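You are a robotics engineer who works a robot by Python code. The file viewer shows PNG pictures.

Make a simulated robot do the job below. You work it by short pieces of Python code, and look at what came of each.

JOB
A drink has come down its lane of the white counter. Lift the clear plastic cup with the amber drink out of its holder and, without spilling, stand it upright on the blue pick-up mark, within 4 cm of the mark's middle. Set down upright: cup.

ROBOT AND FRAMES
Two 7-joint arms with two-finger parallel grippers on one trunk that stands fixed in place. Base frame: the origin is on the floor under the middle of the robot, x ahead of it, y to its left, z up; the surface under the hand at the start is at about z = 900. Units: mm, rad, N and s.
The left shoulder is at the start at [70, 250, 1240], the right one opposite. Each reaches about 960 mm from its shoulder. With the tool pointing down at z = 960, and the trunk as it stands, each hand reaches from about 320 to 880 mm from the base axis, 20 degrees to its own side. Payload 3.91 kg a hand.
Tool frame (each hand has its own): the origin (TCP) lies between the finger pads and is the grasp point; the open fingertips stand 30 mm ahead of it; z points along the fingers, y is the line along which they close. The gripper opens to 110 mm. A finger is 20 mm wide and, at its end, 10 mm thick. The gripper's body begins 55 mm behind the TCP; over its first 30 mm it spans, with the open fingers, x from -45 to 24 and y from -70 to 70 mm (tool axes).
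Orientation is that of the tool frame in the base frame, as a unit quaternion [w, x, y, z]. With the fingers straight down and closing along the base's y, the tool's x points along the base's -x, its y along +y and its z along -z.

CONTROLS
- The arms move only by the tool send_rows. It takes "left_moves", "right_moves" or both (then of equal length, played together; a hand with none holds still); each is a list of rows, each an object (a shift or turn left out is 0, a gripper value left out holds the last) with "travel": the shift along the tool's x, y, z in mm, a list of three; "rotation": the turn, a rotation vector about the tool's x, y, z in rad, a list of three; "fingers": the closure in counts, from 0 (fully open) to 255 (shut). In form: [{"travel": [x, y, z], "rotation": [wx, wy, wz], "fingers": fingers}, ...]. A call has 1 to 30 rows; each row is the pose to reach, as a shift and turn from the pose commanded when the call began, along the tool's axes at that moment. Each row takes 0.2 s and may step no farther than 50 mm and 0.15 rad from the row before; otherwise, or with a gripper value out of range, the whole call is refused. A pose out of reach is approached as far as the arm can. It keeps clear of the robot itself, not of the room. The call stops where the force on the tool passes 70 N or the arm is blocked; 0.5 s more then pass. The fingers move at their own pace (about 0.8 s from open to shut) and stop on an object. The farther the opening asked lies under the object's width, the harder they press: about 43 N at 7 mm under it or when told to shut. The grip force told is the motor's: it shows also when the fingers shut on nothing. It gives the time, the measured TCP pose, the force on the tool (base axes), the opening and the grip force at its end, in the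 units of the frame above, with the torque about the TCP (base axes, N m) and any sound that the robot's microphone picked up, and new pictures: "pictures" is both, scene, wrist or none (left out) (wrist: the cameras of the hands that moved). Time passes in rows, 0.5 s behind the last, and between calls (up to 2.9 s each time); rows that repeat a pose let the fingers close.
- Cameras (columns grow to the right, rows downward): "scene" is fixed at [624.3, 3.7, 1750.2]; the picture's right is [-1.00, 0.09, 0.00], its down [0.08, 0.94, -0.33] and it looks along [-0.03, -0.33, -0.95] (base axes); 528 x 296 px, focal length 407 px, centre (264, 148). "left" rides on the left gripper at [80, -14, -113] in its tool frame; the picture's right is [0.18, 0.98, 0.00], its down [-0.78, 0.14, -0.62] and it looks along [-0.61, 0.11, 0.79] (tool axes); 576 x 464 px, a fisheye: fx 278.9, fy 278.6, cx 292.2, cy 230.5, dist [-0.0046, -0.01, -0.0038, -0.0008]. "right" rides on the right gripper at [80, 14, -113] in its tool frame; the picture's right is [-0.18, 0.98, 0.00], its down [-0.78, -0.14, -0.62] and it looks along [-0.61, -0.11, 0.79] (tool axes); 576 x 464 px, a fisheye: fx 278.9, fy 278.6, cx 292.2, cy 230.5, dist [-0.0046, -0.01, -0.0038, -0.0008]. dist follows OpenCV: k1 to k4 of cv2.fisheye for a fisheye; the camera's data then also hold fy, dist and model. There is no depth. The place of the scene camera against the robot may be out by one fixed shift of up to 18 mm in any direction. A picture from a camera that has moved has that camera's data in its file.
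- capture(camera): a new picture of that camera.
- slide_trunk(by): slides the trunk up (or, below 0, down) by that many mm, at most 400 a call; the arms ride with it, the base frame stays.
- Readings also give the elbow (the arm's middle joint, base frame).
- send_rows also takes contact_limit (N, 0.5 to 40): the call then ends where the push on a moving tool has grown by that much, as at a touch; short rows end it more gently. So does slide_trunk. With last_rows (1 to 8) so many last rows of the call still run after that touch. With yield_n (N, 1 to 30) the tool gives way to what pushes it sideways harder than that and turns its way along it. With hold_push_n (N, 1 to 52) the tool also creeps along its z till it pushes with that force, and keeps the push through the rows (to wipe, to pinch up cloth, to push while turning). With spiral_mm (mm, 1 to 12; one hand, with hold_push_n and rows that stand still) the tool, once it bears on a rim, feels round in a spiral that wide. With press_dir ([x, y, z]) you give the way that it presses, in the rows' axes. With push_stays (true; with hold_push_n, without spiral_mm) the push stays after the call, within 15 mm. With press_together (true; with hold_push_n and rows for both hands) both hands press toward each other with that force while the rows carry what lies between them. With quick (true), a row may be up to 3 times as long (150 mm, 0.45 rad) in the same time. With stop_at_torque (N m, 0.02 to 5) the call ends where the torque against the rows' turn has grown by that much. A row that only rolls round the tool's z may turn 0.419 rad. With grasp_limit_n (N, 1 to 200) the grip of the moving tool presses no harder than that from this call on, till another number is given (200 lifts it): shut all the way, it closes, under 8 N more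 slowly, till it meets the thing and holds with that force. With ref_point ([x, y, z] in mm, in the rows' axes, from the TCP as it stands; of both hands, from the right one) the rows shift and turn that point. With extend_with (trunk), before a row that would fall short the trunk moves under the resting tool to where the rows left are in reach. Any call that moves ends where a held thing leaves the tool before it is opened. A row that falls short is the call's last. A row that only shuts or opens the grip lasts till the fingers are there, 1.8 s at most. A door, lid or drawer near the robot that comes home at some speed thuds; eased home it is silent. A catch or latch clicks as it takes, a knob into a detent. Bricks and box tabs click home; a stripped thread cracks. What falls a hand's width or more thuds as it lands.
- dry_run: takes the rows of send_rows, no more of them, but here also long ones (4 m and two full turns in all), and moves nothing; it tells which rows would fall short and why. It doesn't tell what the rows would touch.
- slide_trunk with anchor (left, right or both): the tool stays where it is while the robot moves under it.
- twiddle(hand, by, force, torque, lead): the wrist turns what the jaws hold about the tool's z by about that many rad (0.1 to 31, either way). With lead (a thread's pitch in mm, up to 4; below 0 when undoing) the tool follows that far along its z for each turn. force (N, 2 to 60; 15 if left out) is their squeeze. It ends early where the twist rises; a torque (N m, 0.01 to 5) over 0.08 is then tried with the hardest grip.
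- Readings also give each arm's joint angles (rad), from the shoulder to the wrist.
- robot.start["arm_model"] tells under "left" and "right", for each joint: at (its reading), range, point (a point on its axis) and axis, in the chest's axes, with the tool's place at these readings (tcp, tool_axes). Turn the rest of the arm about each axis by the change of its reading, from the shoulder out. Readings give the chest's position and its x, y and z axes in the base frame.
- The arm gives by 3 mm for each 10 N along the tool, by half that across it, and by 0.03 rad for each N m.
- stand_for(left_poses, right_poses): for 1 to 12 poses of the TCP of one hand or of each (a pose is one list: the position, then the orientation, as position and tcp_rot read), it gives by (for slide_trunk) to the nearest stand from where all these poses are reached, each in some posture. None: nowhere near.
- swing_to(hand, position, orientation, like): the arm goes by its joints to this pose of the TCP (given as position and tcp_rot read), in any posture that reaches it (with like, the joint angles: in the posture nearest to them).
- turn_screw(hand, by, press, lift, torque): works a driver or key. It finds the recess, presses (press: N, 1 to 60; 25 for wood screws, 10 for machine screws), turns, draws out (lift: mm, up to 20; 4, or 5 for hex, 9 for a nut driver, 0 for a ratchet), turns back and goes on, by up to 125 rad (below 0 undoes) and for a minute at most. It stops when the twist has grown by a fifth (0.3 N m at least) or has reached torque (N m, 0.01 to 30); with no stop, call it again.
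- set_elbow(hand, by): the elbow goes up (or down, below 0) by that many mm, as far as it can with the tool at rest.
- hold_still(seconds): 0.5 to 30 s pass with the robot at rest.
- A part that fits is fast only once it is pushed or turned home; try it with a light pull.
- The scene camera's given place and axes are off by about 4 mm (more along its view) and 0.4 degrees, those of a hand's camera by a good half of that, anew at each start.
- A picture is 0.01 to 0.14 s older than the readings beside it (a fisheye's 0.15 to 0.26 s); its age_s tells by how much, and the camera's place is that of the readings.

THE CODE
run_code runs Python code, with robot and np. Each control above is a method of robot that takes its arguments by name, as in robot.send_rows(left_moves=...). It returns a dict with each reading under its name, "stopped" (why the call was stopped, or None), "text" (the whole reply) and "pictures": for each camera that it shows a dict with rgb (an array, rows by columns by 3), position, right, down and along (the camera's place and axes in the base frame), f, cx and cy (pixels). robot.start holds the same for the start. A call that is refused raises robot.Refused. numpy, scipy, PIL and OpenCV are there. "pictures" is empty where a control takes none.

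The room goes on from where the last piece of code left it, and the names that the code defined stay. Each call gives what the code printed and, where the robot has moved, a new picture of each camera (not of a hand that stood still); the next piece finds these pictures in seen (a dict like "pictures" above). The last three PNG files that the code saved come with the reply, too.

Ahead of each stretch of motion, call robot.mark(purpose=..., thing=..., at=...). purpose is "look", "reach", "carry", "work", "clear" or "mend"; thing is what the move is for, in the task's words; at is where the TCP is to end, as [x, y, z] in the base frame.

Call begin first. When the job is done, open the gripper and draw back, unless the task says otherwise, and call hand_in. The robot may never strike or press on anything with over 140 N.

Request:
begin()

```text
The code runs in /workdir/runs/start0.
time: 0.0
left_position: [601.0, 79.5, 1175.1]
left_tcp_rot: [0.0, 0.0, 1.0, 0.002]
left_ft_force: [0.3, -0.6, 0.4]
left_moment: [0.0, 0.01, -0.03]
left_finger_gap: 109.8
left_gripper_force: 0.0
left_joint angles: [1.529, 0.405, -1.182, 1.592, -1.606, 1.943, -1.969]
left_elbow: [444.8, 391.1, 1233.6]
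right_position: [565.5, -400.1, 1146.7]
right_tcp_rot: [0.0, 0.0, 1.0, 0.0]
right_ft_force: [-0.1, -0.4, 0.2]
right_moment: [0.04, -0.04, 0.01]
right_finger_gap: 109.9
right_gripper_force: 0.0
right_joint angles: [1.262, 1.038, -0.887, 1.758, -1.658, 2.004, -2.494]
right_elbow: [279.7, -587.4, 1184.1]
trunk travel left (down, up): [-675.0, 265.0]
chest position: [6.1, -1.3, 1239.4]
chest axes: [[1.0, -0.0002, -0.0041], [0.0002, 1.0, 0.0011], [0.0041, -0.0011, 1.0]]
at 0 s; pictures: scene, right, left
```

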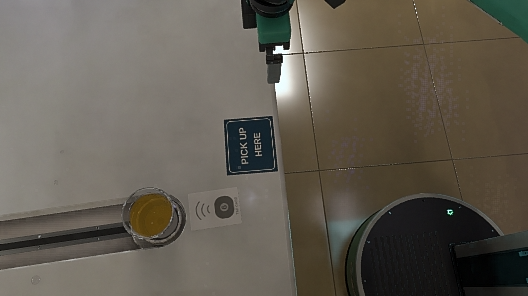

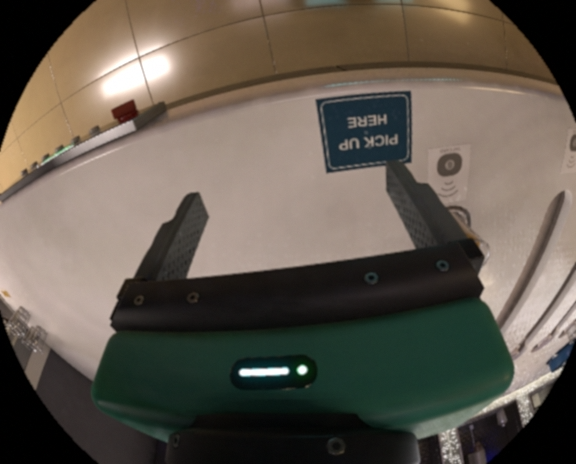

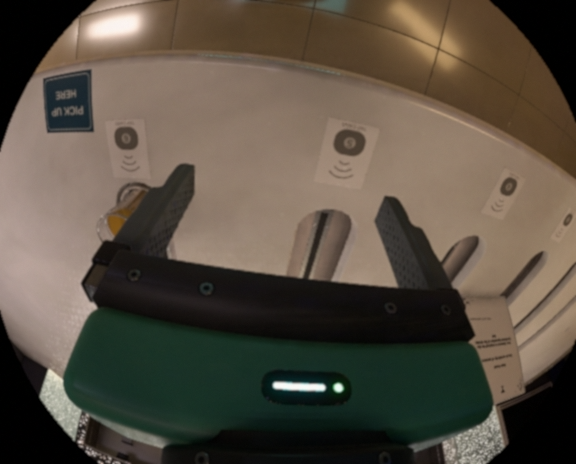

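```python
from PIL import Image
import cv2, json
print(robot.start.keys())
P=robot.start['pictures']
for k,v in P.items():
    print(k,{a:(b if a!='rgb' else b.shape) for a,b in v.items()})
def save(img,name,crop=None,s=3):
    if crop: img=img[crop[1]:crop[3],crop[0]:crop[2]]
    Image.fromarray(np.asarray(img).astype(np.uint8)).resize((img.shape[1]*s,img.shape[0]*s),Image.BICUBIC).save(name)
save(P['scene']['rgb'],'s.png',None,3)
save(P['scene']['rgb'],'s2.png',(100,160,260,280),8)
save(P['left']['rgb'],'l.png',(20,50,220,280),5)
print(robot.start['arm_model'])
```

```text
dict_keys(['stopped', 'text', 'time', 'left_position', 'left_tcp_rot', 'left_ft_force', 'left_moment', 'left_finger_gap', 'left_gripper_force', 'left_joint angles', 'left_elbow', 'right_position', 'right_tcp_rot', 'right_ft_force', 'right_moment', 'right_finger_gap', 'right_gripper_force', 'right_joint angles', 'right_elbow', 'trunk travel left (down, up)', 'chest position', 'chest axes', 'pictures', 'arm_model'])
scene {'position': array([ 624.3,    3.7, 1750.2]), 'right': array([-0.9964,  0.0852,  0.    ]), 'down': array([ 0.0805,  0.9417, -0.3266]), 'along': array([-0.0278, -0.3254, -0.9452]), 'f': 406.6, 'cx': 264.0, 'cy': 148.0, 'age_s': 0.033, 'rgb': (296, 528, 3)}
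right {'position': array([ 484.3, -386.9, 1260. ]), 'right': array([1.803e-01, 9.836e-01, 1.000e-04]), 'down': array([ 0.7754, -0.1422,  0.6152]), 'along': array([ 0.6051, -0.1109, -0.7884]), 'f': 278.9, 'cx': 292.2, 'cy': 230.5, 'fy': 278.6, 'dist': array([-0.0046, -0.01  , -0.0038, -0.0008]), 'model': 'fisheye', 'age_s': 0.168, 'rgb': (464, 576, 3)}
left {'position': array([ 521.6,   64. , 1285.8]), 'right': array([-0.178 ,  0.9841,  0.0018]), 'down': array([0.7766, 0.1393, 0.6144]), 'along': array([ 0.6043,  0.1107, -0.789 ]), 'f': 278.9, 'cx': 292.2, 'cy': 230.5, 'fy': 278.6, 'dist': array([-0.0046, -0.01  , -0.0038, -0.0008]), 'model': 'fisheye', 'age_s': 0.218, 'rgb': (464, 576, 3)}
{'left': {'at': [1.52961, 0.40492, -1.18229, 1.59261, -1.60605, 1.94238, -1.96873], 'range': [[-1.15192, 2.96706], [-0.40143, 2.56563], [-2.56563, 2.56563], [0.03491, 2.51327], [-2.86234, 2.86234], [-2.00713, 2.00713], [-3.00197, 3.00197]], 'point': [[64.9, 175.8, 0.4], [64.9, 251.4, 0.3], [175.1, 298.7, -3.8], [439.8, 392.0, -6.2], [500.8, 297.8, 36.7], [590.9, 81.8, 129.0], [591.3, 81.7, 74.0]], 'axis': [[0.0, -1.0, 0.0011], [0.0371, 0.0011, 0.9993], [-0.9185, -0.394, 0.0345], [0.1148, -0.3492, -0.93], [-0.3583, 0.8586, -0.3667], [0.9219, 0.3874, 0.0063], [-0.0073, 0.0012, 1.0]], 'slides': [False, False, False, False, False, False, False], 'tcp': [592.3, 81.6, -61.0], 'tool_axes': [[-1.0, 0.0001, -0.0073], [0.0001, 1.0, -0.0012], [0.0073, -0.0012, -1.0]]}, 'right': {'at': [1.26257, 1.03795, -0.88715, 1.75807, -1.65841, 2.00294, -2.49477], 'range': [[-1.15192, 2.96706], [-0.40143, 2.56563], [-2.56563, 2.56563], [0.03491, 2.51327], [-2.86234, 2.86234], [-2.00713, 2.00713], [-3.00197, 3.00197]], 'point': [[64.9, -173.0, 0.8], [64.9, -248.6, 0.9], [123.0, -352.0, -17.3], [275.3, -585.3, -51.5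], [373.3, -535.9, -2.9], [554.9, -398.1, 103.6], [555.3, -398.2, 48.6]], 'axis': [[0.0, -1.0, 0.0011], [-0.2995, -0.0011, -0.9541], [0.4847, -0.8615, -0.1512], [-0.287, -0.3199, 0.9029], [0.7216, 0.5477, 0.4234], [-0.6025, 0.7981, -0.0056], [0.0073, -0.0014, -1.0]], 'slides': [False, False, False, False, False, False, False], 'tcp': [556.3, -398.4, -86.4], 'tool_axes': [[-1.0, 0.0002, -0.0073], [0.0002, 1.0, -0.0014], [0.0073, -0.0014, -1.0]]}}
at 0 s; pictures: s.png, s2.png, l.png
```

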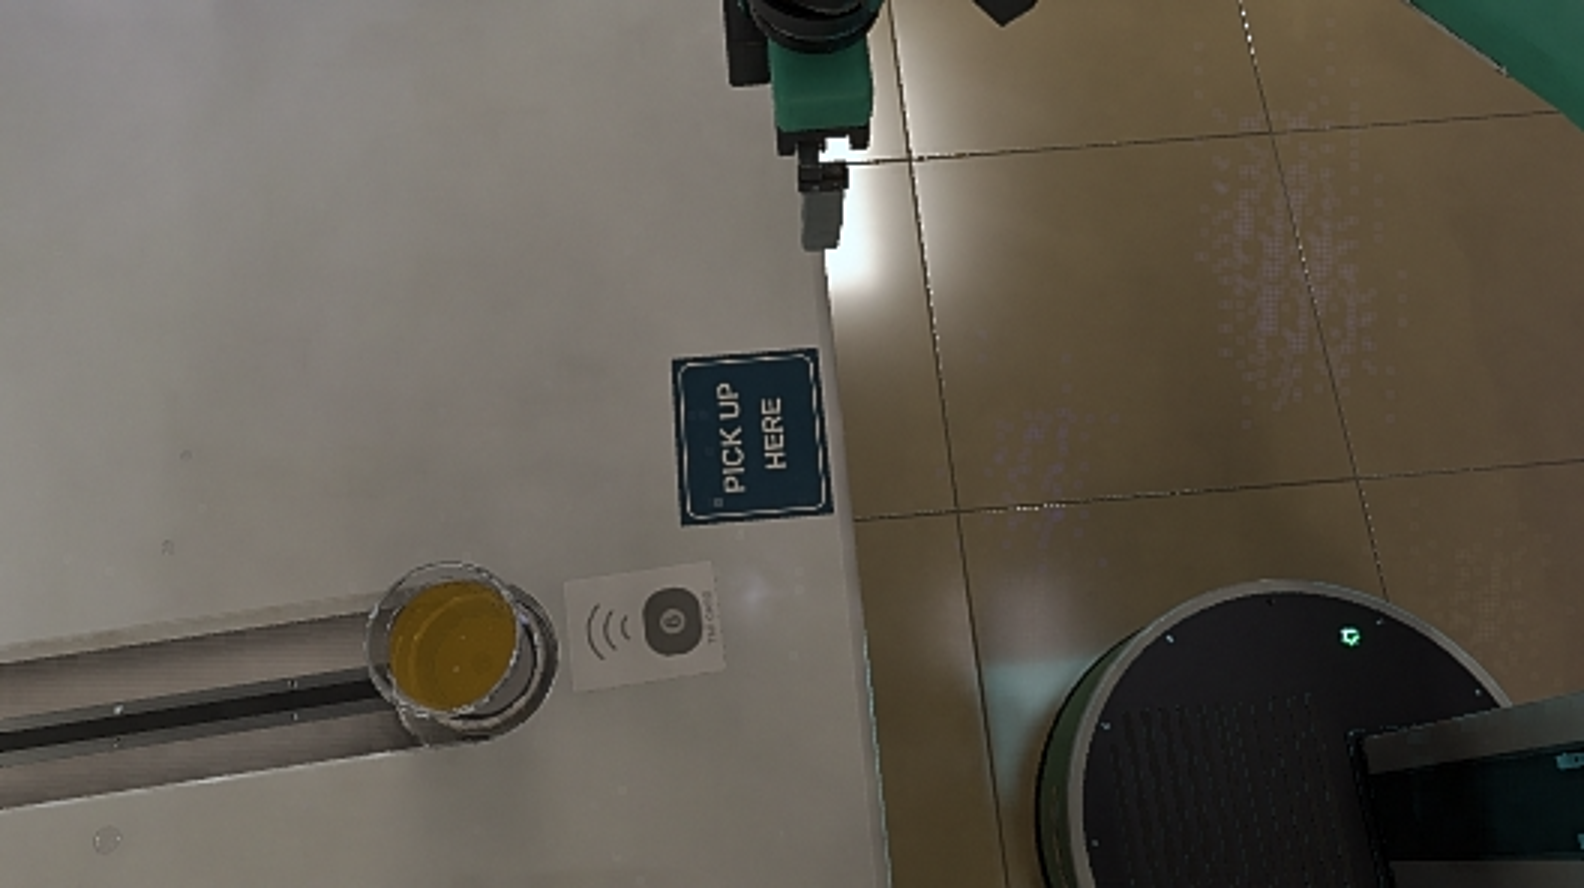

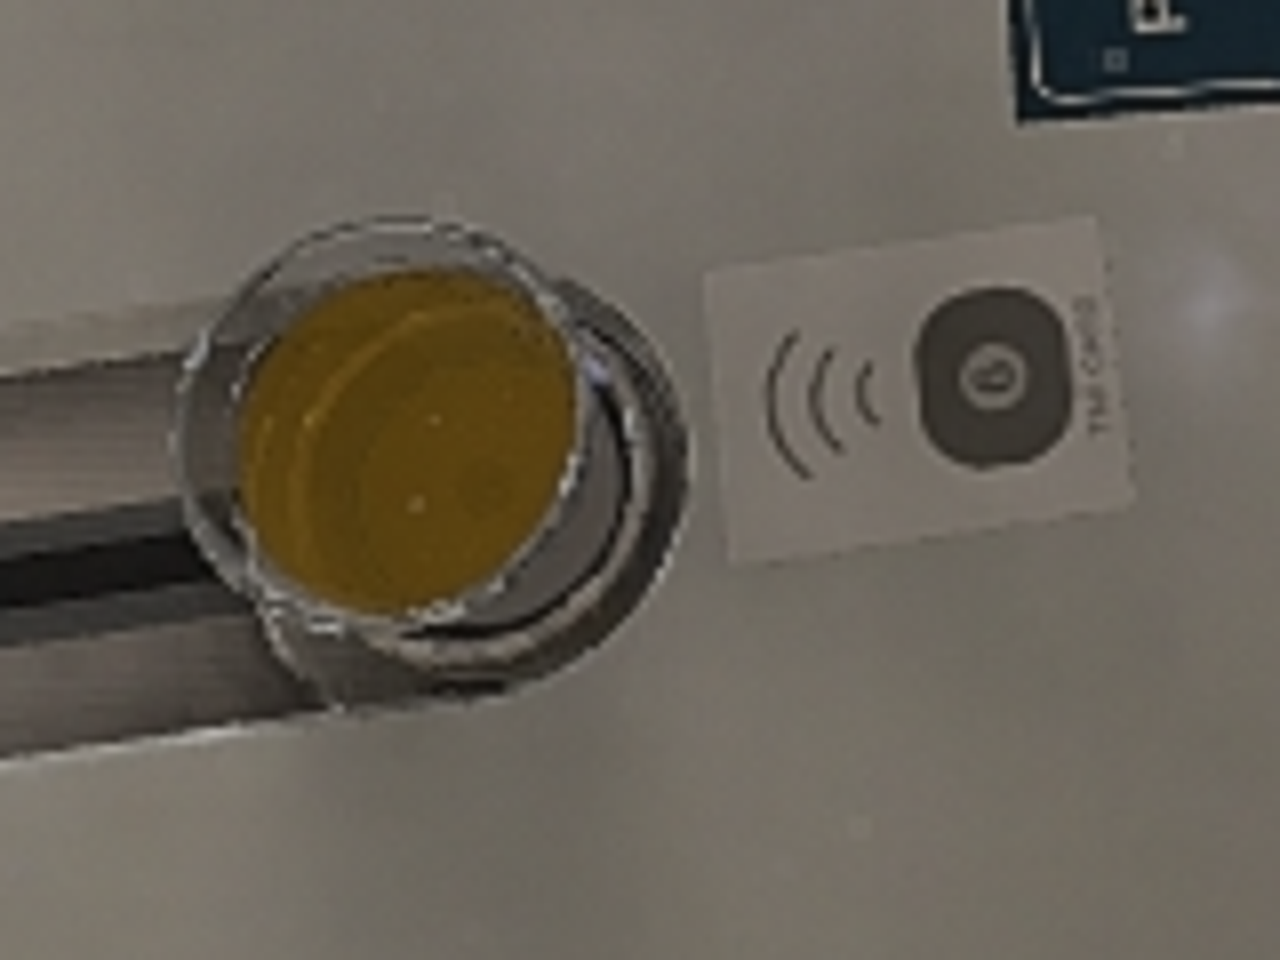

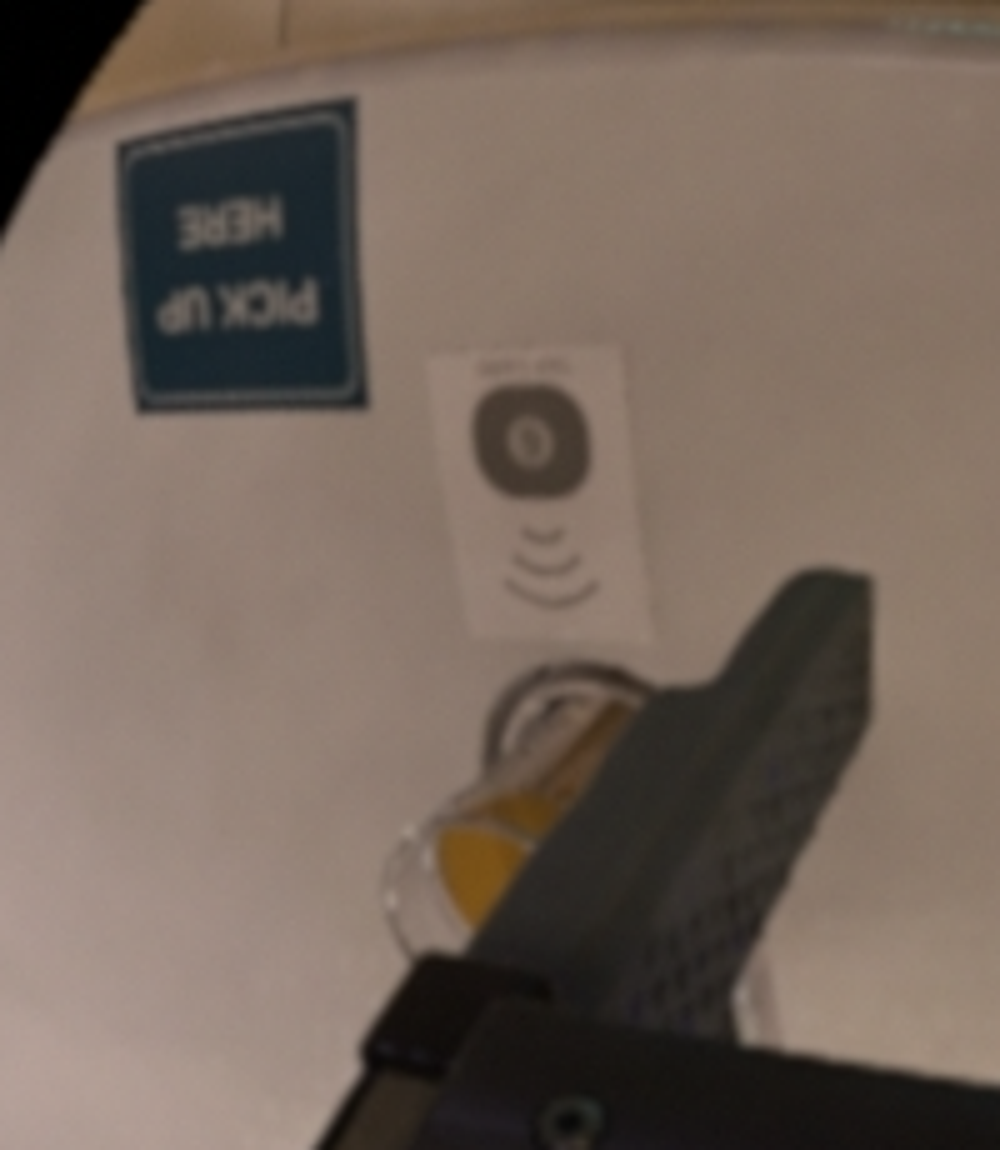

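```python
def ray(c,u,v):
    if c.get('model')=='fisheye':
        x=(u-c['cx'])/c['f']; y=(v-c['cy'])/c['fy']
        td=np.hypot(x,y); t=td; k=c['dist']
        for _ in range(20):
            t=td/(1+k[0]*t**2+k[1]*t**4+k[2]*t**6+k[3]*t**8)
        d=np.array([x/td*np.sin(t),y/td*np.sin(t),np.cos(t)])
    else:
        d=np.array([(u-c['cx'])/c['f'],(v-c['cy'])/c['f'],1.]); d/=np.linalg.norm(d)
    w=d[0]*np.array(c['right'])+d[1]*np.array(c['down'])+d[2]*np.array(c['along'])
    return np.array(c['position'],float),w/np.linalg.norm(w)
def proj(c,p):
    p=np.atleast_2d(p)-np.array(c['position'])
    x=p@np.array(c['right']);y=p@np.array(c['down']);z=p@np.array(c['along'])
    if c.get('model')=='fisheye':
        r=np.hypot(x,y);t=np.arctan2(r,z);k=c['dist']
        td=t*(1+k[0]*t**2+k[1]*t**4+k[2]*t**6+k[3]*t**8)
        return np.c_[c['cx']+c['f']*td*x/r,c['cy']+c['fy']*td*y/r]
    return np.c_[c['cx']+c['f']*x/z,c['cy']+c['f']*y/z]
def onz(c,u,v,z):
    o,d=ray(c,u,v); return o+d*(z-o[2])/d[2]
def tri(rs):
    A=np.zeros((3,3));b=np.zeros(3)
    for o,d in rs:
        M=np.eye(3)-np.outer(d,d);A+=M;b+=M@o
    p=np.linalg.solve(A,b)
    return p,[round(float(np.linalg.norm(np.cross(p-o,d))),1) for o,d in rs]
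def un(x,y,s,ox=0,oy=0): return ((x+.5)/s-.5+ox,(y+.5)/s-.5+oy)
save(P['right']['rgb'],'r.png',(300,70,520,290),5)
S=[un(*p,3) for p in [(672,359),(818,348),(833,514),(681,526)]]
L=[un(*p,5,20,50) for p in [(137,413),(117,143),(357,97),(369,408)]]
R=[(327,172),(316,99),(411,91),(411,162)]
np.set_printoptions(precision=1,suppress=True)
for s,l,r in zip(S,L,R):
    print('LR',tri([ray(P['left'],*l),ray(P['right'],*r)]),'all',tri([ray(P['left'],*l),ray(P['right'],*r),ray(P['scene'],*s)]))
    print('   z900',onz(P['scene'],*s,900),onz(P['left'],*l,900),onz(P['right'],*r,900))
```

```text
LR (array([ 664.7, -369.7,  904.5]), [1.7, 1.7]) all (array([ 673.6, -370.5,  896.9]), [8.2, 6.5, 11.8])
   z900 [ 684.6 -365.3  900. ] [ 668.2 -375.8  900. ] [ 665.  -369.4  900. ]
LR (array([ 557.7, -369.8,  904.5]), [1.2, 1.2]) all (array([ 563.5, -369.4,  899.3]), [6.3, 5.8, 10.9])
   z900 [ 573.8 -364.9  900. ] [ 559.2 -375.3  900. ] [ 557.4 -369.5  900. ]
LR (array([ 558.2, -242.4,  904.1]), [0.7, 0.7]) all (array([ 564.3, -239.5,  899. ]), [7.6, 5.5, 11.7])
   z900 [ 575.  -233.9  900. ] [ 559.3 -245.8  900. ] [ 558.4 -240.7  900. ]
LR (array([ 665.4, -243.2,  903.9]), [1.4, 1.4]) all (array([ 674.1, -240.6,  896.9]), [9.0, 6.1, 12.4])
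   z900 [ 685.  -234.3  900. ] [ 668.4 -246.9  900. ] [ 665.8 -241.7  900. ]
at 0 s; pictures: r.png
```

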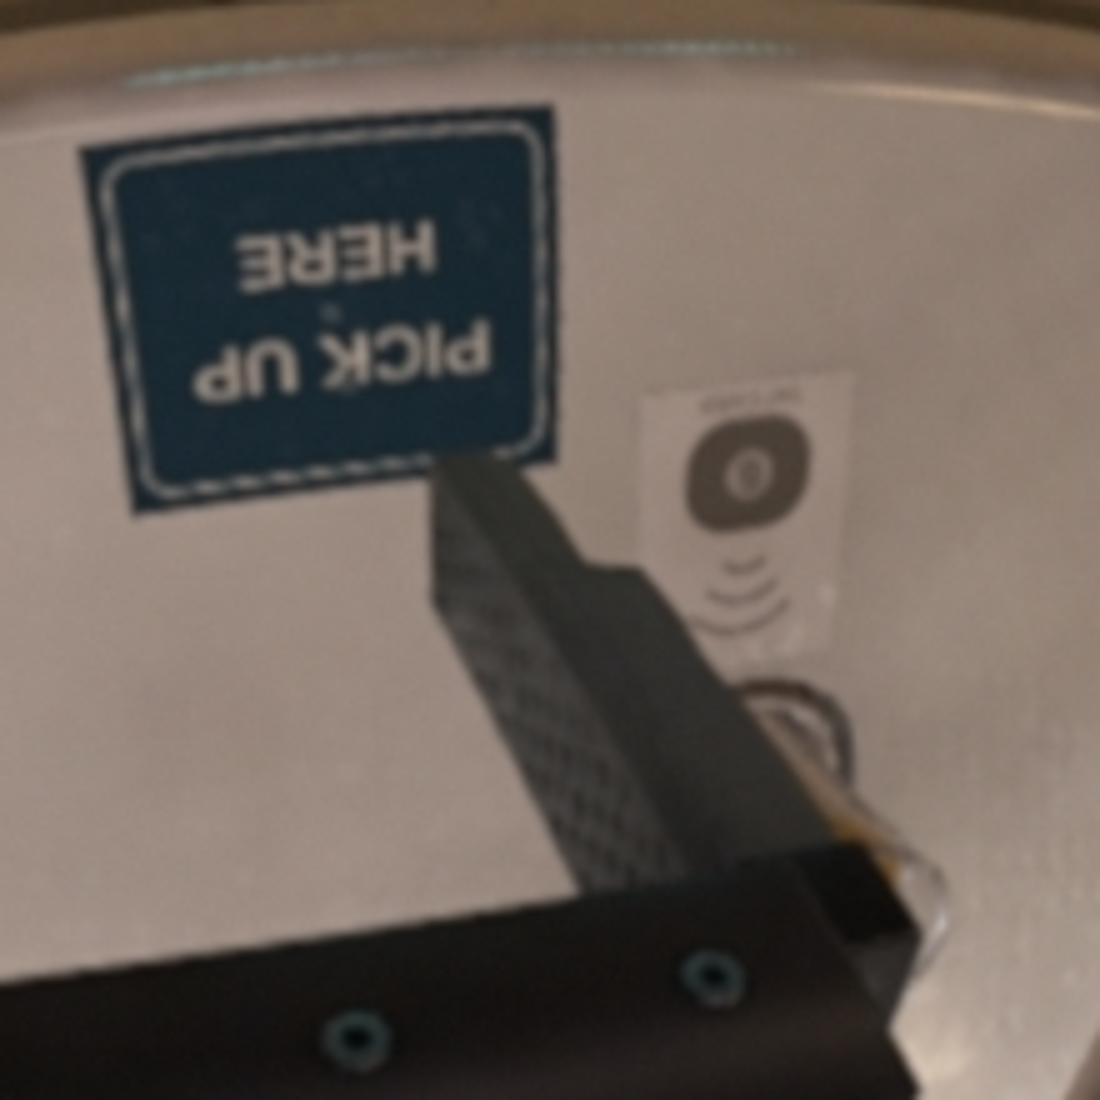

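```python
from scipy.optimize import least_squares
M=[tri([ray(P['left'],*l),ray(P['right'],*r)])[0] for l,r in zip(L,R)]
# card too
Sc=[un(*p,8,100,160) for p in [(704,272),(1093,216),(1135,505),(730,567),(993,377)]]
Lc=[un(*p,5,20,50) for p in [(470,637),(428,355),(620,345),(652,643),(530,442)]]
Rc=[None,un(642,392,5,300,70),un(855,372,5,300,70),un(830,650,5,300,70),un(747,475,5,300,70)]
Mc=[];Scc=[]
for s,l,r in zip(Sc,Lc,Rc):
    if r is None: continue
    p,e=tri([ray(P['left'],*l),ray(P['right'],*r)]);print(p,e);Mc.append(p);Scc.append(s)
def res(d):
    c=dict(P['scene']);c['position']=np.array(c['position'])+d
    return np.r_[(proj(c,np.array(M+Mc))-np.array(S+Scc)).ravel(),d*0.02]
f=least_squares(res,np.zeros(3));print(f.x,res(f.x))
SC=dict(P['scene']);SC['position']=np.array(SC['position'])+f.x; dS=f.x
caps={k:robot.capture(camera=k) for k in ['scene','left','right']}
print(caps['scene'].keys())
```

```text
[ 646.4 -215.3  902.9] [2.0, 2.0]
[ 642.5 -139.3  904.6] [0.9, 0.9]
[ 745.3 -133.5  905.4] [1.0, 1.0]
[ 676.5 -176.   903. ] [1.3, 1.3]
[-17.6 -13.6 -15.3] [ 0.4  0.2 -0.1  0.1  0.1 -0.1  0.3 -0.3  0.6  0.3 -0.4  0.2 -0.5 -0.3
 -0.3 -0.  -0.4 -0.3 -0.3]
dict_keys(['stopped', 'text', 'taken', 'pictures'])
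at 0 s; pictures: none, as the robot has not moved
```

```python
def avg(cam,n=6):
    ims=[robot.capture(camera=cam)['pictures'][cam] for _ in range(n)]
    c=dict(ims[-1]);c['rgb']=np.mean([i['rgb'].astype(float) for i in ims],0);return c
A={k:avg(k) for k in ['scene','left','right']}
def enh(im,lo=None,hi=None):
    lo=np.percentile(im,1) if lo is None else lo;hi=np.percentile(im,99.7) if hi is None else hi
    return np.clip((im-lo)/(hi-lo)*255,0,255)
save(enh(A['scene']['rgb'][175:260,110:200]),'s.png',None,12)
save(enh(A['left']['rgb'][170:280,85:195]),'l.png',None,10)
save(enh(A['right']['rgb'][195:285,425:515]),'r.png',None,12)
```

```text
at 0 s; pictures: s.png, l.png, r.png
```

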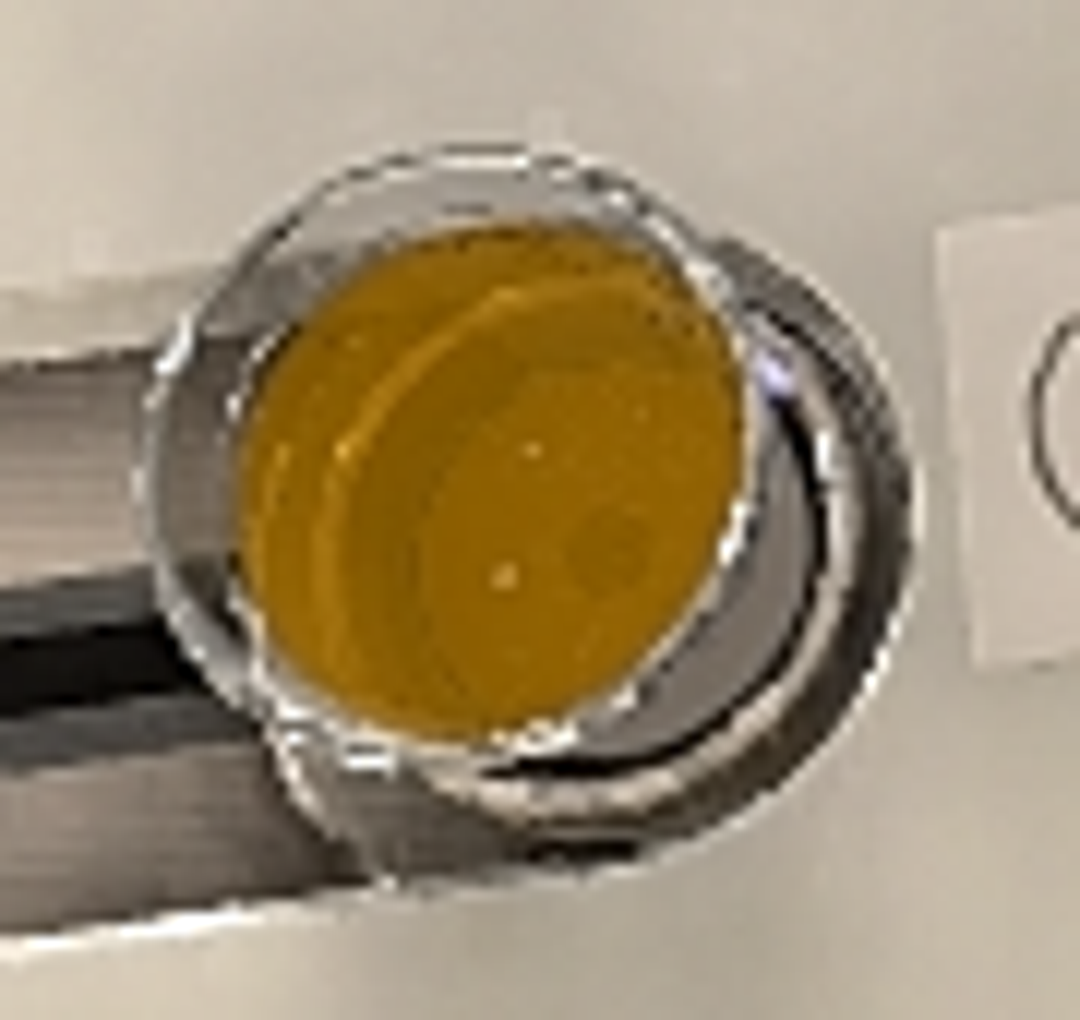

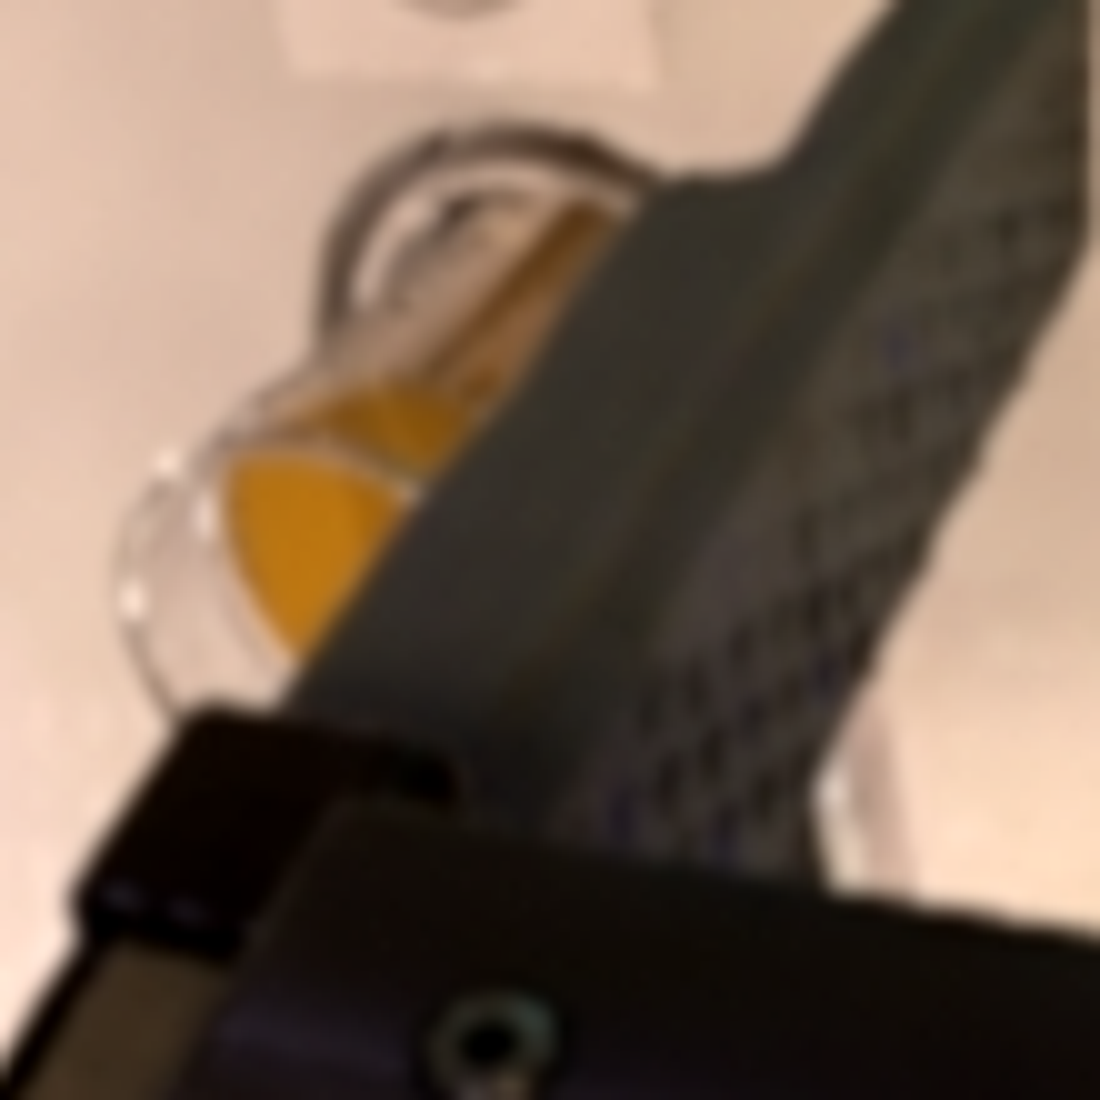

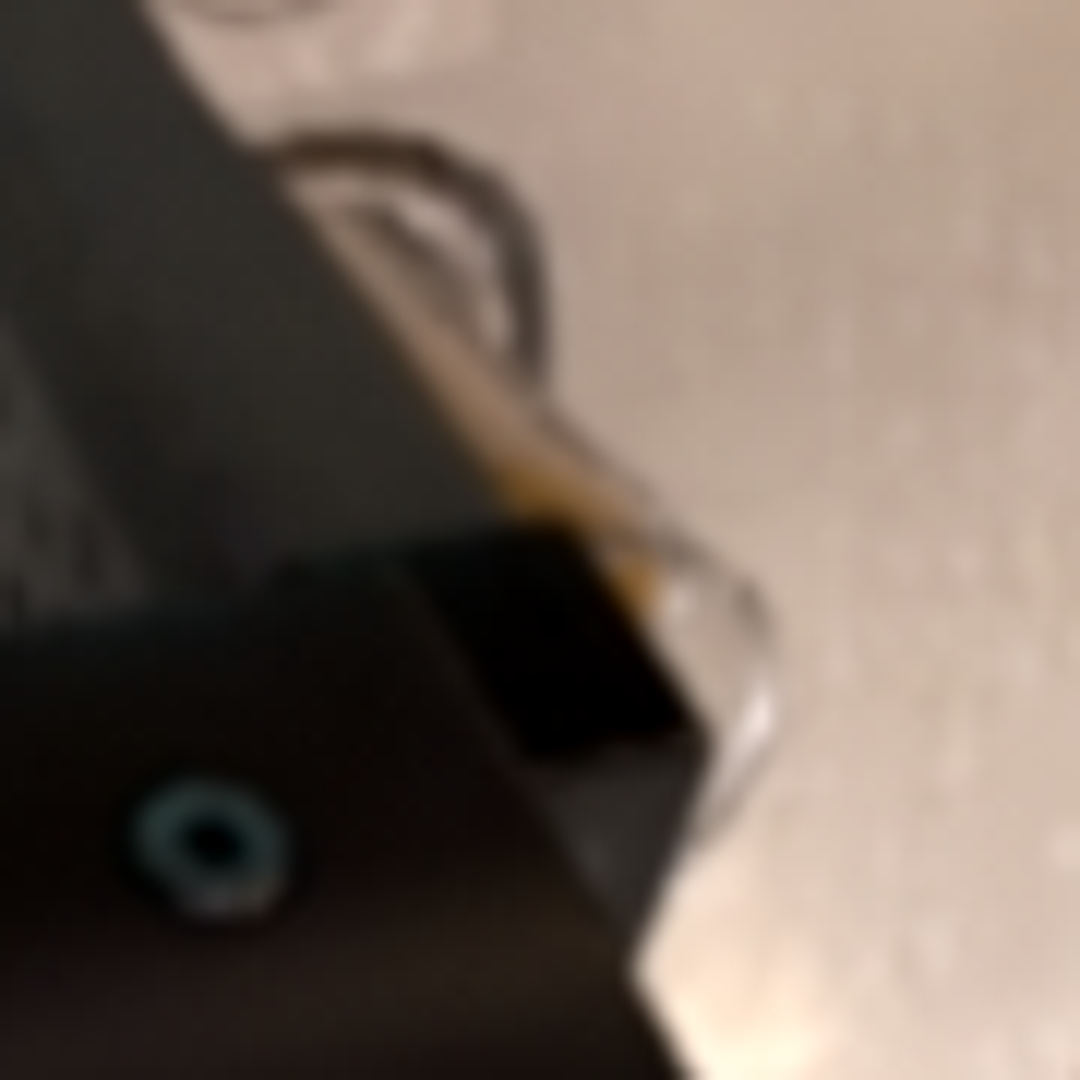

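```python
rimS=[un(*p,12,110,175) for p in [(138,480),(165,350),(240,235),(350,170),(480,148),(600,175),(705,265),(757,400),(742,530),(690,635),(560,745),(370,768),(230,700),(165,600)]]
rimL=[un(*p,10,85,170) for p in [(115,580),(130,660),(170,715),(135,510),(190,460),(260,440),(350,455),(410,485)]]
rimR=[un(*p,12,425,195) for p in [(780,690),(760,770),(715,830),(760,600),(690,550),(610,525)]]
def circ_res(x,obs):
    r=[]
    for c,pts in obs:
        for u,v in pts:
            p=onz(c,u,v,x[2]); r.append(np.hypot(p[0]-x[0],p[1]-x[1])-x[3])
    return np.array(r)
f=least_squares(circ_res,[800,-180,1000,45],args=([(SC,rimS),(P['left'],rimL),(P['right'],rimR)],));print(f.x,f.fun)
rim=f.x
# lane end at the counter top
le=[un(*p,12,110,175) for p in [(740,245),(850,335),(915,490),(885,660),(780,790),(620,868)]]
lL=[un(*p,10,85,170) for p in [(315,320),(340,220),(420,140),(500,120),(600,140),(660,175)]]
lR=[un(*p,12,425,195) for p in [(270,145),(370,128),(470,160),(535,240),(552,340)]]
f=least_squares(circ_res,[800,-180,900,45],args=([(SC,le),(P['left'],lL),(P['right'],lR)],));print('lane end',f.x,f.fun)
ho=[un(*p,12,110,175) for p in [(810,350),(858,480),(845,620),(770,745),(640,820),(540,825),(430,785)]]
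hL=[un(*p,10,85,170) for p in [(352,295),(385,220),(450,170),(540,165),(630,190)]]
hR=[un(*p,12,425,195) for p in [(300,180),(380,175),(460,205),(500,270),(512,340)]]
f=least_squares(circ_res,[800,-180,900,45],args=([(SC,ho),(P['left'],hL),(P['right'],hR)],));print('holder',f.x,f.fun)
lq=[un(*p,12,110,175) for p in [(240,500),(280,350),(400,245),(540,220),(650,245),(260,640)]]
lqL=[un(*p,10,85,170) for p in [(225,490),(240,570),(295,660)]]
lqR=[un(*p,12,425,195) for p in [(660,580),(645,625)]]
f=least_squares(circ_res,[800,-180,980,45],args=([(SC,lq),(P['left'],lqL),(P['right'],lqR)],));print('liquid',f.x,f.fun)
```

```text
[ 810.8 -161.5  987.5   47.7] [-0.6 -0.3  0.8 -0.1 -0.6 -0.5 -0.6  0.   0.4  1.2  2.1  1.2  0.4 -0.9
  1.3  2.8  0.4 -0.9 -2.6 -2.6 -2.8 -3.4  0.3 -0.4 -3.6  1.4  2.2  5.6]
lane end [ 810.3 -161.1  903.2   54.5] [ 1.   0.7  1.7  1.7  1.   1.3  0.7 -1.8 -2.1 -1.5 -1.7 -2.6  1.5  2.
  0.7 -1.  -1.5]
holder [ 810.6 -160.5  902.4   46.9] [ 2.1  0.2  0.3  1.2  1.3  0.4 -0.5  0.6 -1.2 -1.5 -2.6 -1.8  1.2  1.5
  1.2 -0.8 -1.5]
liquid [ 810.4 -162.1  960.5   41.8] [-1.4 -0.3 -0.3 -0.5  1.1  1.6 -0.8  0.   1.3  0.6 -1.3]
at 0 s; pictures: none, as the robot has not moved
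```

```python
from scipy.spatial.transform import Rotation as Rot
def q2R(q): return Rot.from_quat([q[1],q[2],q[3],q[0]])
def R2q(r):
    x,y,z,w=r.as_quat();return [float(w),float(x),float(y),float(z)]
def side(head,tilt):
    h,t=np.radians(head),np.radians(tilt)
    z=np.array([np.cos(h)*np.cos(t),np.sin(h)*np.cos(t),-np.sin(t)])
    x=np.array([np.cos(h)*np.sin(t),np.sin(h)*np.sin(t),np.cos(t)])
    return Rot.from_matrix(np.c_[x,np.cross(z,x),z])
def rows(p0,R0,poses,fingers=None):
    out=[]
    for p,Rr in poses:
        d={'travel':[float(a) for a in R0.inv().apply(np.array(p)-p0)],'rotation':[float(a) for a in (R0.inv()*Rr).as_rotvec()]}
        if fingers is not None: d['fingers']=fingers
        out.append(d)
    return out
# depth hint: dark spot seen through the drink
o,d=ray(SC,*un(605,550,12,110,175))
for z in (900,880,870,860,850,840): print(z,o+d*(z-o[2])/d[2])
p0=np.array(robot.start['right_position']);R0=q2R(robot.start['right_tcp_rot'])
cup=np.array([810.5,-161.5,960.])
def ease(n,ramp=0.2):
    t=(np.arange(n)+.5)/n
    v=np.minimum(1,np.minimum(t,1-t)/ramp);s=np.cumsum(v);return s/s[-1]
for head in (20,30,40):
    Rg=side(head,20);zt=Rg.apply([0,0,1])
    pre=cup-zt*130
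    rv=(R0.inv()*Rg).as_rotvec()
    poses=[(p0+(pre-p0)*s,R0*Rot.from_rotvec(rv*s)) for s in ease(24)]
    print(head,pre,np.linalg.norm(rv),rv)
    r=robot.dry_run(right_moves=rows(p0,R0,poses+[(cup-zt*k,Rg) for k in (90,50,12)]));print(r['text'])
```

```text
900 [ 807.7 -159.3  900. ]
880 [ 812.5 -162.9  880. ]
870 [ 814.9 -164.7  870. ]
860 [ 817.3 -166.5  860. ]
850 [ 819.7 -168.3  850. ]
840 [ 822.1 -170.1  840. ]
20 [ 695.7 -203.3 1004.5] 2.856135929365548 [-1.6  0.3  2.3]
every row is in reach
30 [ 704.7 -222.6 1004.5] 2.7143257382806 [-1.5  0.4  2.2]
every row is in reach
40 [ 716.9 -240.  1004.5] 2.5736575522449248 [-1.4  0.5  2.1]
every row is in reach
at 0 s; pictures: scene
```

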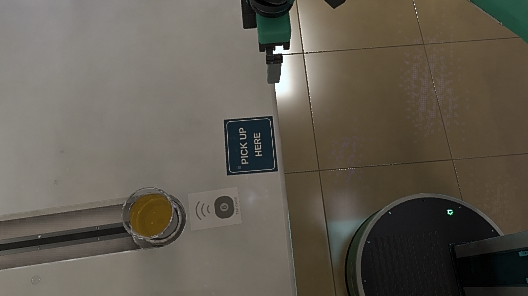

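```python
mark=np.mean(M,0);print(mark)
am=robot.start['arm_model']['right']
Cp=np.array(robot.start['chest position']);Ca=np.array(robot.start['chest axes']).T
def fk(q):
    Rr=np.eye(3);t=np.zeros(3);pts=[]
    for i in range(7):
        a=np.array(am['axis'][i]);a=a/np.linalg.norm(a);p=np.array(am['point'][i])
        pts.append(Rr@p+t)
        Ri=Rot.from_rotvec(a*(q[i]-am['at'][i])).as_matrix()
        t=Rr@(p-Ri@p)+t;Rr=Rr@Ri
    return Cp+Ca@(Rr@np.array(am['tcp'])+t),Rot.from_matrix(Ca@Rr@np.array(am['tool_axes']).T),np.array([Cp+Ca@p for p in pts])
rg=np.array(am['range'])
def ik(p,Rr,q0):
    def r(q):
        a,b,_=fk(q);return np.r_[a-p,200*(b*Rr.inv()).as_rotvec(),2*(q-q0)]
    return least_squares(r,np.clip(q0,rg[:,0]+1e-3,rg[:,1]-1e-3),bounds=(rg[:,0],rg[:,1])).x
np.set_printoptions(precision=2,suppress=True,linewidth=170)
for head in (20,30):
    Rg=side(head,20);zt=Rg.apply([0,0,1]);pre=cup-zt*130;rv=(R0.inv()*Rg).as_rotvec()
    g=cup-zt*12;pl=np.r_[mark[:2],985]-zt*12
    poses=[(p0+(pre-p0)*s,R0*Rot.from_rotvec(rv*s)) for s in ease(12)]+[(g,Rg),(g+[0,0,80],Rg),((g+pl)/2+[0,0,60],Rg),(pl+[0,0,40],Rg),(pl,Rg),(pl-zt*110,Rg),(pl-zt*130+[0,0,40],Rg)]
    print(head,robot.dry_run(right_moves=rows(p0,R0,poses))['text'])
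    q=np.array(am['at'])
    for p,Rr in poses:
        q=ik(p,Rr,q);a,b,pts=fk(q);print(np.round(p),q,'elb',np.round(pts[3]),'wr',np.round(pts[5]),round(np.linalg.norm(a-p),1))
```

```text
[ 611.5 -306.3  904.3]
20 every row is in reach
[ 568. -396. 1144.] [ 1.25  1.03 -0.88  1.73 -1.64  1.98 -2.45] elb [ 284. -584. 1182.] wr [ 569. -403. 1334.] 0.0
[ 577. -383. 1134.] [ 1.21  1.01 -0.86  1.7  -1.59  1.92 -2.3 ] elb [ 286. -581. 1173.] wr [ 579. -410. 1323.] 0.0
[ 590. -363. 1120.] [ 1.15  1.   -0.81  1.67 -1.51  1.79 -2.08] elb [ 284. -579. 1158.] wr [ 587. -421. 1301.] 0.0
[ 604. -342. 1105.] [ 1.07  1.   -0.77  1.66 -1.45  1.63 -1.86] elb [ 277. -579. 1142.] wr [ 589. -428. 1274.] 0.0
[ 617. -322. 1090.] [ 0.97  1.   -0.73  1.68 -1.43  1.44 -1.64] elb [ 267. -580. 1125.] wr [ 584. -429. 1244.] 0.0
[ 631. -302. 1076.] [ 0.88  1.   -0.69  1.72 -1.45  1.23 -1.41] elb [ 255. -580. 1107.] wr [ 574. -422. 1211.] 0.0
[ 644. -281. 1061.] [ 0.79  0.99 -0.67  1.77 -1.53  1.01 -1.14] elb [ 245. -577. 1088.] wr [ 561. -406. 1177.] 0.0
[ 658. -261. 1046.] [ 0.7   0.95 -0.65  1.82 -1.72  0.82 -0.8 ] elb [ 239. -568. 1064.] wr [ 548. -381. 1145.] 0.0
[ 671. -241. 1031.] [ 0.58  0.84 -0.56  1.86 -2.05  0.74 -0.39] elb [ 236. -540. 1019.] wr [ 537. -347. 1114.] 0.0
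[ 684. -220. 1017.] [ 0.46  0.63 -0.43  1.88 -2.43  0.79 -0.05] elb [ 232. -480.  955.] wr [ 530. -304. 1088.] 0.0
[ 693. -208. 1008.] [ 0.41  0.49 -0.36  1.88 -2.65  0.84  0.12] elb [ 230. -431.  920.] wr [ 528. -275. 1074.] 0.0
[ 696. -203. 1004.] [ 0.39  0.44 -0.34  1.88 -2.73  0.85  0.17] elb [ 229. -413.  910.] wr [ 528. -264. 1069.] 0.0
[ 800. -165.  964.] [ 0.59  0.29 -0.43  1.46 -2.73  0.67  0.08] elb [ 300. -357.  929.] wr [ 632. -226. 1029.] 0.0
[ 800. -165. 1044.] [ 0.68  0.3  -0.42  1.56 -2.71  0.84  0.12] elb [ 325. -361.  951.] wr [ 632. -226. 1109.] 0.0
[ 700. -238. 1037.] [ 0.43  0.5  -0.3   1.89 -2.62  0.89  0.14] elb [ 237. -438.  927.] wr [ 533. -299. 1102.] 0.0
[ 601. -310. 1029.] [ 0.12  0.7  -0.08  2.13 -2.47  0.83  0.13] elb [ 126. -507.  938.] wr [ 433. -371. 1094.] 0.0
[ 601. -310.  989.] [ 0.06  0.68 -0.1   2.08 -2.49  0.74  0.09] elb [ 109. -500.  929.] wr [ 433. -371. 1054.] 0.0
[ 504. -345. 1027.] [-0.27  0.77  0.21  2.33 -2.35  0.75  0.08] elb [  13. -531.  960.] wr [ 336. -407. 1092.] 0.0
[ 486. -352. 1074.] [-0.29  0.82  0.33  2.41 -2.27  0.83  0.14] elb [  13. -547.  978.] wr [ 318. -413. 1139.] 0.0
30 every row is in reach
[ 569. -396. 1144.] [ 1.25  1.03 -0.88  1.73 -1.65  1.99 -2.46] elb [ 284. -584. 1182.] wr [ 570. -403. 1334.] 0.0
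[ 578. -385. 1134.] [ 1.22  1.01 -0.86  1.69 -1.59  1.93 -2.32] elb [ 288. -580. 1174.] wr [ 582. -410. 1323.] 0.0
[ 592. -366. 1120.] [ 1.16  0.99 -0.82  1.64 -1.51  1.83 -2.11] elb [ 289. -576. 1159.] wr [ 595. -422. 1301.] 0.0
[ 606. -348. 1105.] [ 1.09  0.98 -0.78  1.62 -1.44  1.69 -1.91] elb [ 285. -574. 1144.] wr [ 601. -432. 1275.] 0.0
[ 621. -330. 1090.] [ 1.01  0.98 -0.74  1.62 -1.4   1.52 -1.71] elb [ 277. -574. 1127.] wr [ 600. -437. 1246.] 0.0
[ 635. -311. 1076.] [ 0.92  0.97 -0.71  1.64 -1.38  1.33 -1.51] elb [ 267. -573. 1109.] wr [ 595. -435. 1214.] 0.0
[ 650. -293. 1061.] [ 0.83  0.97 -0.68  1.67 -1.41  1.13 -1.3 ] elb [ 257. -572. 1091.] wr [ 585. -425. 1181.] 0.0
[ 664. -275. 1046.] [ 0.75  0.95 -0.67  1.71 -1.49  0.92 -1.04] elb [ 249. -567. 1072.] wr [ 574. -407. 1148.] 0.0
[ 678. -256. 1031.] [ 0.68  0.9  -0.65  1.75 -1.69  0.73 -0.7 ] elb [ 244. -556. 1049.] wr [ 563. -380. 1118.] 0.0
[ 693. -238. 1017.] [ 0.57  0.78 -0.56  1.78 -2.04  0.67 -0.29] elb [ 242. -525. 1003.] wr [ 554. -346. 1090.] 0.0
[ 702. -226. 1008.] [ 0.5   0.67 -0.47  1.79 -2.28  0.69 -0.06] elb [ 239. -490.  967.] wr [ 551. -321. 1074.] 0.0
[ 705. -223. 1004.] [ 0.48  0.62 -0.45  1.79 -2.36  0.7   0.  ] elb [ 238. -476.  955.] wr [ 550. -312. 1069.] 0.0
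[ 801. -167.  964.] [ 0.66  0.42 -0.56  1.41 -2.35  0.59 -0.14] elb [ 313. -401.  959.] wr [ 646. -256. 1029.] 0.0
[ 801. -167. 1044.] [ 0.75  0.43 -0.53  1.5  -2.37  0.74 -0.05] elb [ 333. -408.  981.] wr [ 646. -256. 1109.] 0.0
[ 701. -240. 1037.] [ 0.5   0.66 -0.41  1.83 -2.3   0.75  0.01] elb [ 241. -490.  968.] wr [ 547. -329. 1102.] 0.0
[ 602. -312. 1029.] [ 0.16  0.92 -0.2   2.06 -2.15  0.63  0.  ] elb [ 129. -566. 1001.] wr [ 447. -401. 1094.] 0.0
[ 602. -312.  989.] [ 0.11  0.9  -0.23  2.01 -2.16  0.56 -0.06] elb [ 118. -560.  990.] wr [ 447. -401. 1054.] 0.0
[ 512. -364. 1027.] [-0.33  0.98  0.23  2.21 -1.92  0.57 -0.2 ] elb [  17. -584. 1025.] wr [ 358. -453. 1092.] 0.0
[ 496. -373. 1074.] [-0.39  1.    0.4   2.28 -1.85  0.65 -0.17] elb [   8. -591. 1039.] wr [ 341. -462. 1139.] 0.0
at 0 s; pictures: scene
```

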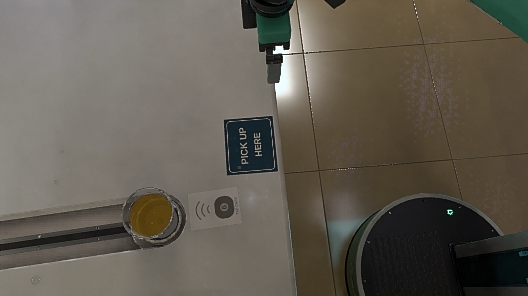

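```python
Rg=side(35,20);zt=Rg.apply([0,0,1]);pre=cup-zt*125;rv=(R0.inv()*Rg).as_rotvec()
poses=[(p0+(pre-p0)*s,R0*Rot.from_rotvec(rv*s)) for s in ease(23,0.17)]
rr=rows(p0,R0,poses,0)
print(max(np.diff(np.r_[0,ease(23,0.17)]))*np.linalg.norm(rv))
d=robot.dry_run(right_moves=rr);print(d['text'])
if 'every row is in reach' in d['text']:
    robot.mark(purpose='reach',thing='clear plastic cup with the amber drink',at=[float(a) for a in pre])
    r=robot.send_rows(right_moves=rr,pictures='none');print(r['text']);print(pre,R2q(Rg))
```

```text
0.13847748343434246
every row is in reach
time: 5.9
left_position: [600.8, 79.8, 1175.3]
left_tcp_rot: [0.0, 0.0, 1.0, 0.002]
left_ft_force: [1.2, -0.4, -0.3]
left_moment: [0.01, 0.01, 0.0]
left_finger_gap: 109.8
left_gripper_force: 0.0
left_joint angles: [1.531, 0.405, -1.183, 1.592, -1.606, 1.944, -1.969]
left_elbow: [444.1, 389.0, 1233.3]
right_position: [714.4, -228.8, 1005.5]
right_tcp_rot: [-0.172, 0.782, 0.247, 0.546]
right_ft_force: [-0.1, 0.1, 0.0]
right_moment: [-0.01, 0.0, -0.02]
right_finger_gap: 109.9
right_gripper_force: 0.0
right_joint angles: [0.77, 0.88, -0.908, 1.744, -2.204, 0.428, 0.168]
right_elbow: [263.3, -547.6, 1056.9]
right joints allow a turn about the tool's z of: [3.84, -4.014]
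trunk travel left (down, up): [-675.0, 265.0]
chest position: [6.1, -0.9, 1239.3]
chest axes: [[1.0, 0.0, -0.0042], [0.0, 1.0, 0.0008], [0.0042, -0.0008, 1.0]]
[ 714.28 -228.87 1002.75] [-0.17247776086975314, 0.7812391898784737, 0.24632377039348102, 0.5470295698977542]
at 6 s; pictures: scene, right
```

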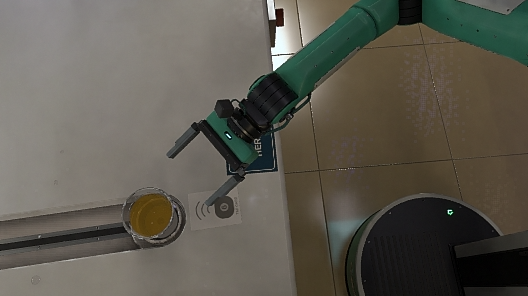

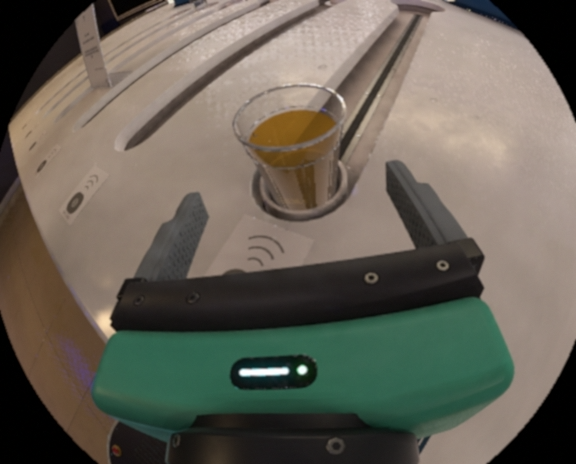

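```python
R1=avg('right',4);print({a:b for a,b in R1.items() if a!='rgb'})
def circle(x,y,z,r,n=72):
    a=np.linspace(0,2*np.pi,n);return np.c_[x+r*np.cos(a),y+r*np.sin(a),np.full(n,z)]
def overlay(c,crop,s,curves,name):
    im=enh(np.asarray(c['rgb'],float)[crop[1]:crop[3],crop[0]:crop[2]]).astype(np.uint8)
    im=cv2.resize(im,None,fx=s,fy=s,interpolation=cv2.INTER_CUBIC)
    for cu in curves:
        for u,v in proj(c,cu):
            cv2.circle(im,(int((u-crop[0]+.5)*s),int((v-crop[1]+.5)*s)),2,(255,0,0),-1)
    Image.fromarray(im).save(name)
overlay(R1,(220,70,370,235),7,[],'a.png')
overlay(R1,(220,70,370,235),7,[circle(*rim),circle(810.4,-161,903,54.5),circle(810.4,-162,960.5,41.8)],'b.png')
```

```text
{'position': array([ 657.3, -283.8, 1117.5]), 'right': array([ 0.51, -0.84, -0.17]), 'down': array([-0.77, -0.37, -0.52]), 'along': array([ 0.37,  0.39, -0.84]), 'f': 278.9, 'cx': 292.2, 'cy': 230.5, 'fy': 278.6, 'dist': array([-0.  , -0.01, -0.  , -0.  ]), 'model': 'fisheye', 'age_s': 0.159}
at 6 s; pictures: a.png, b.png
```

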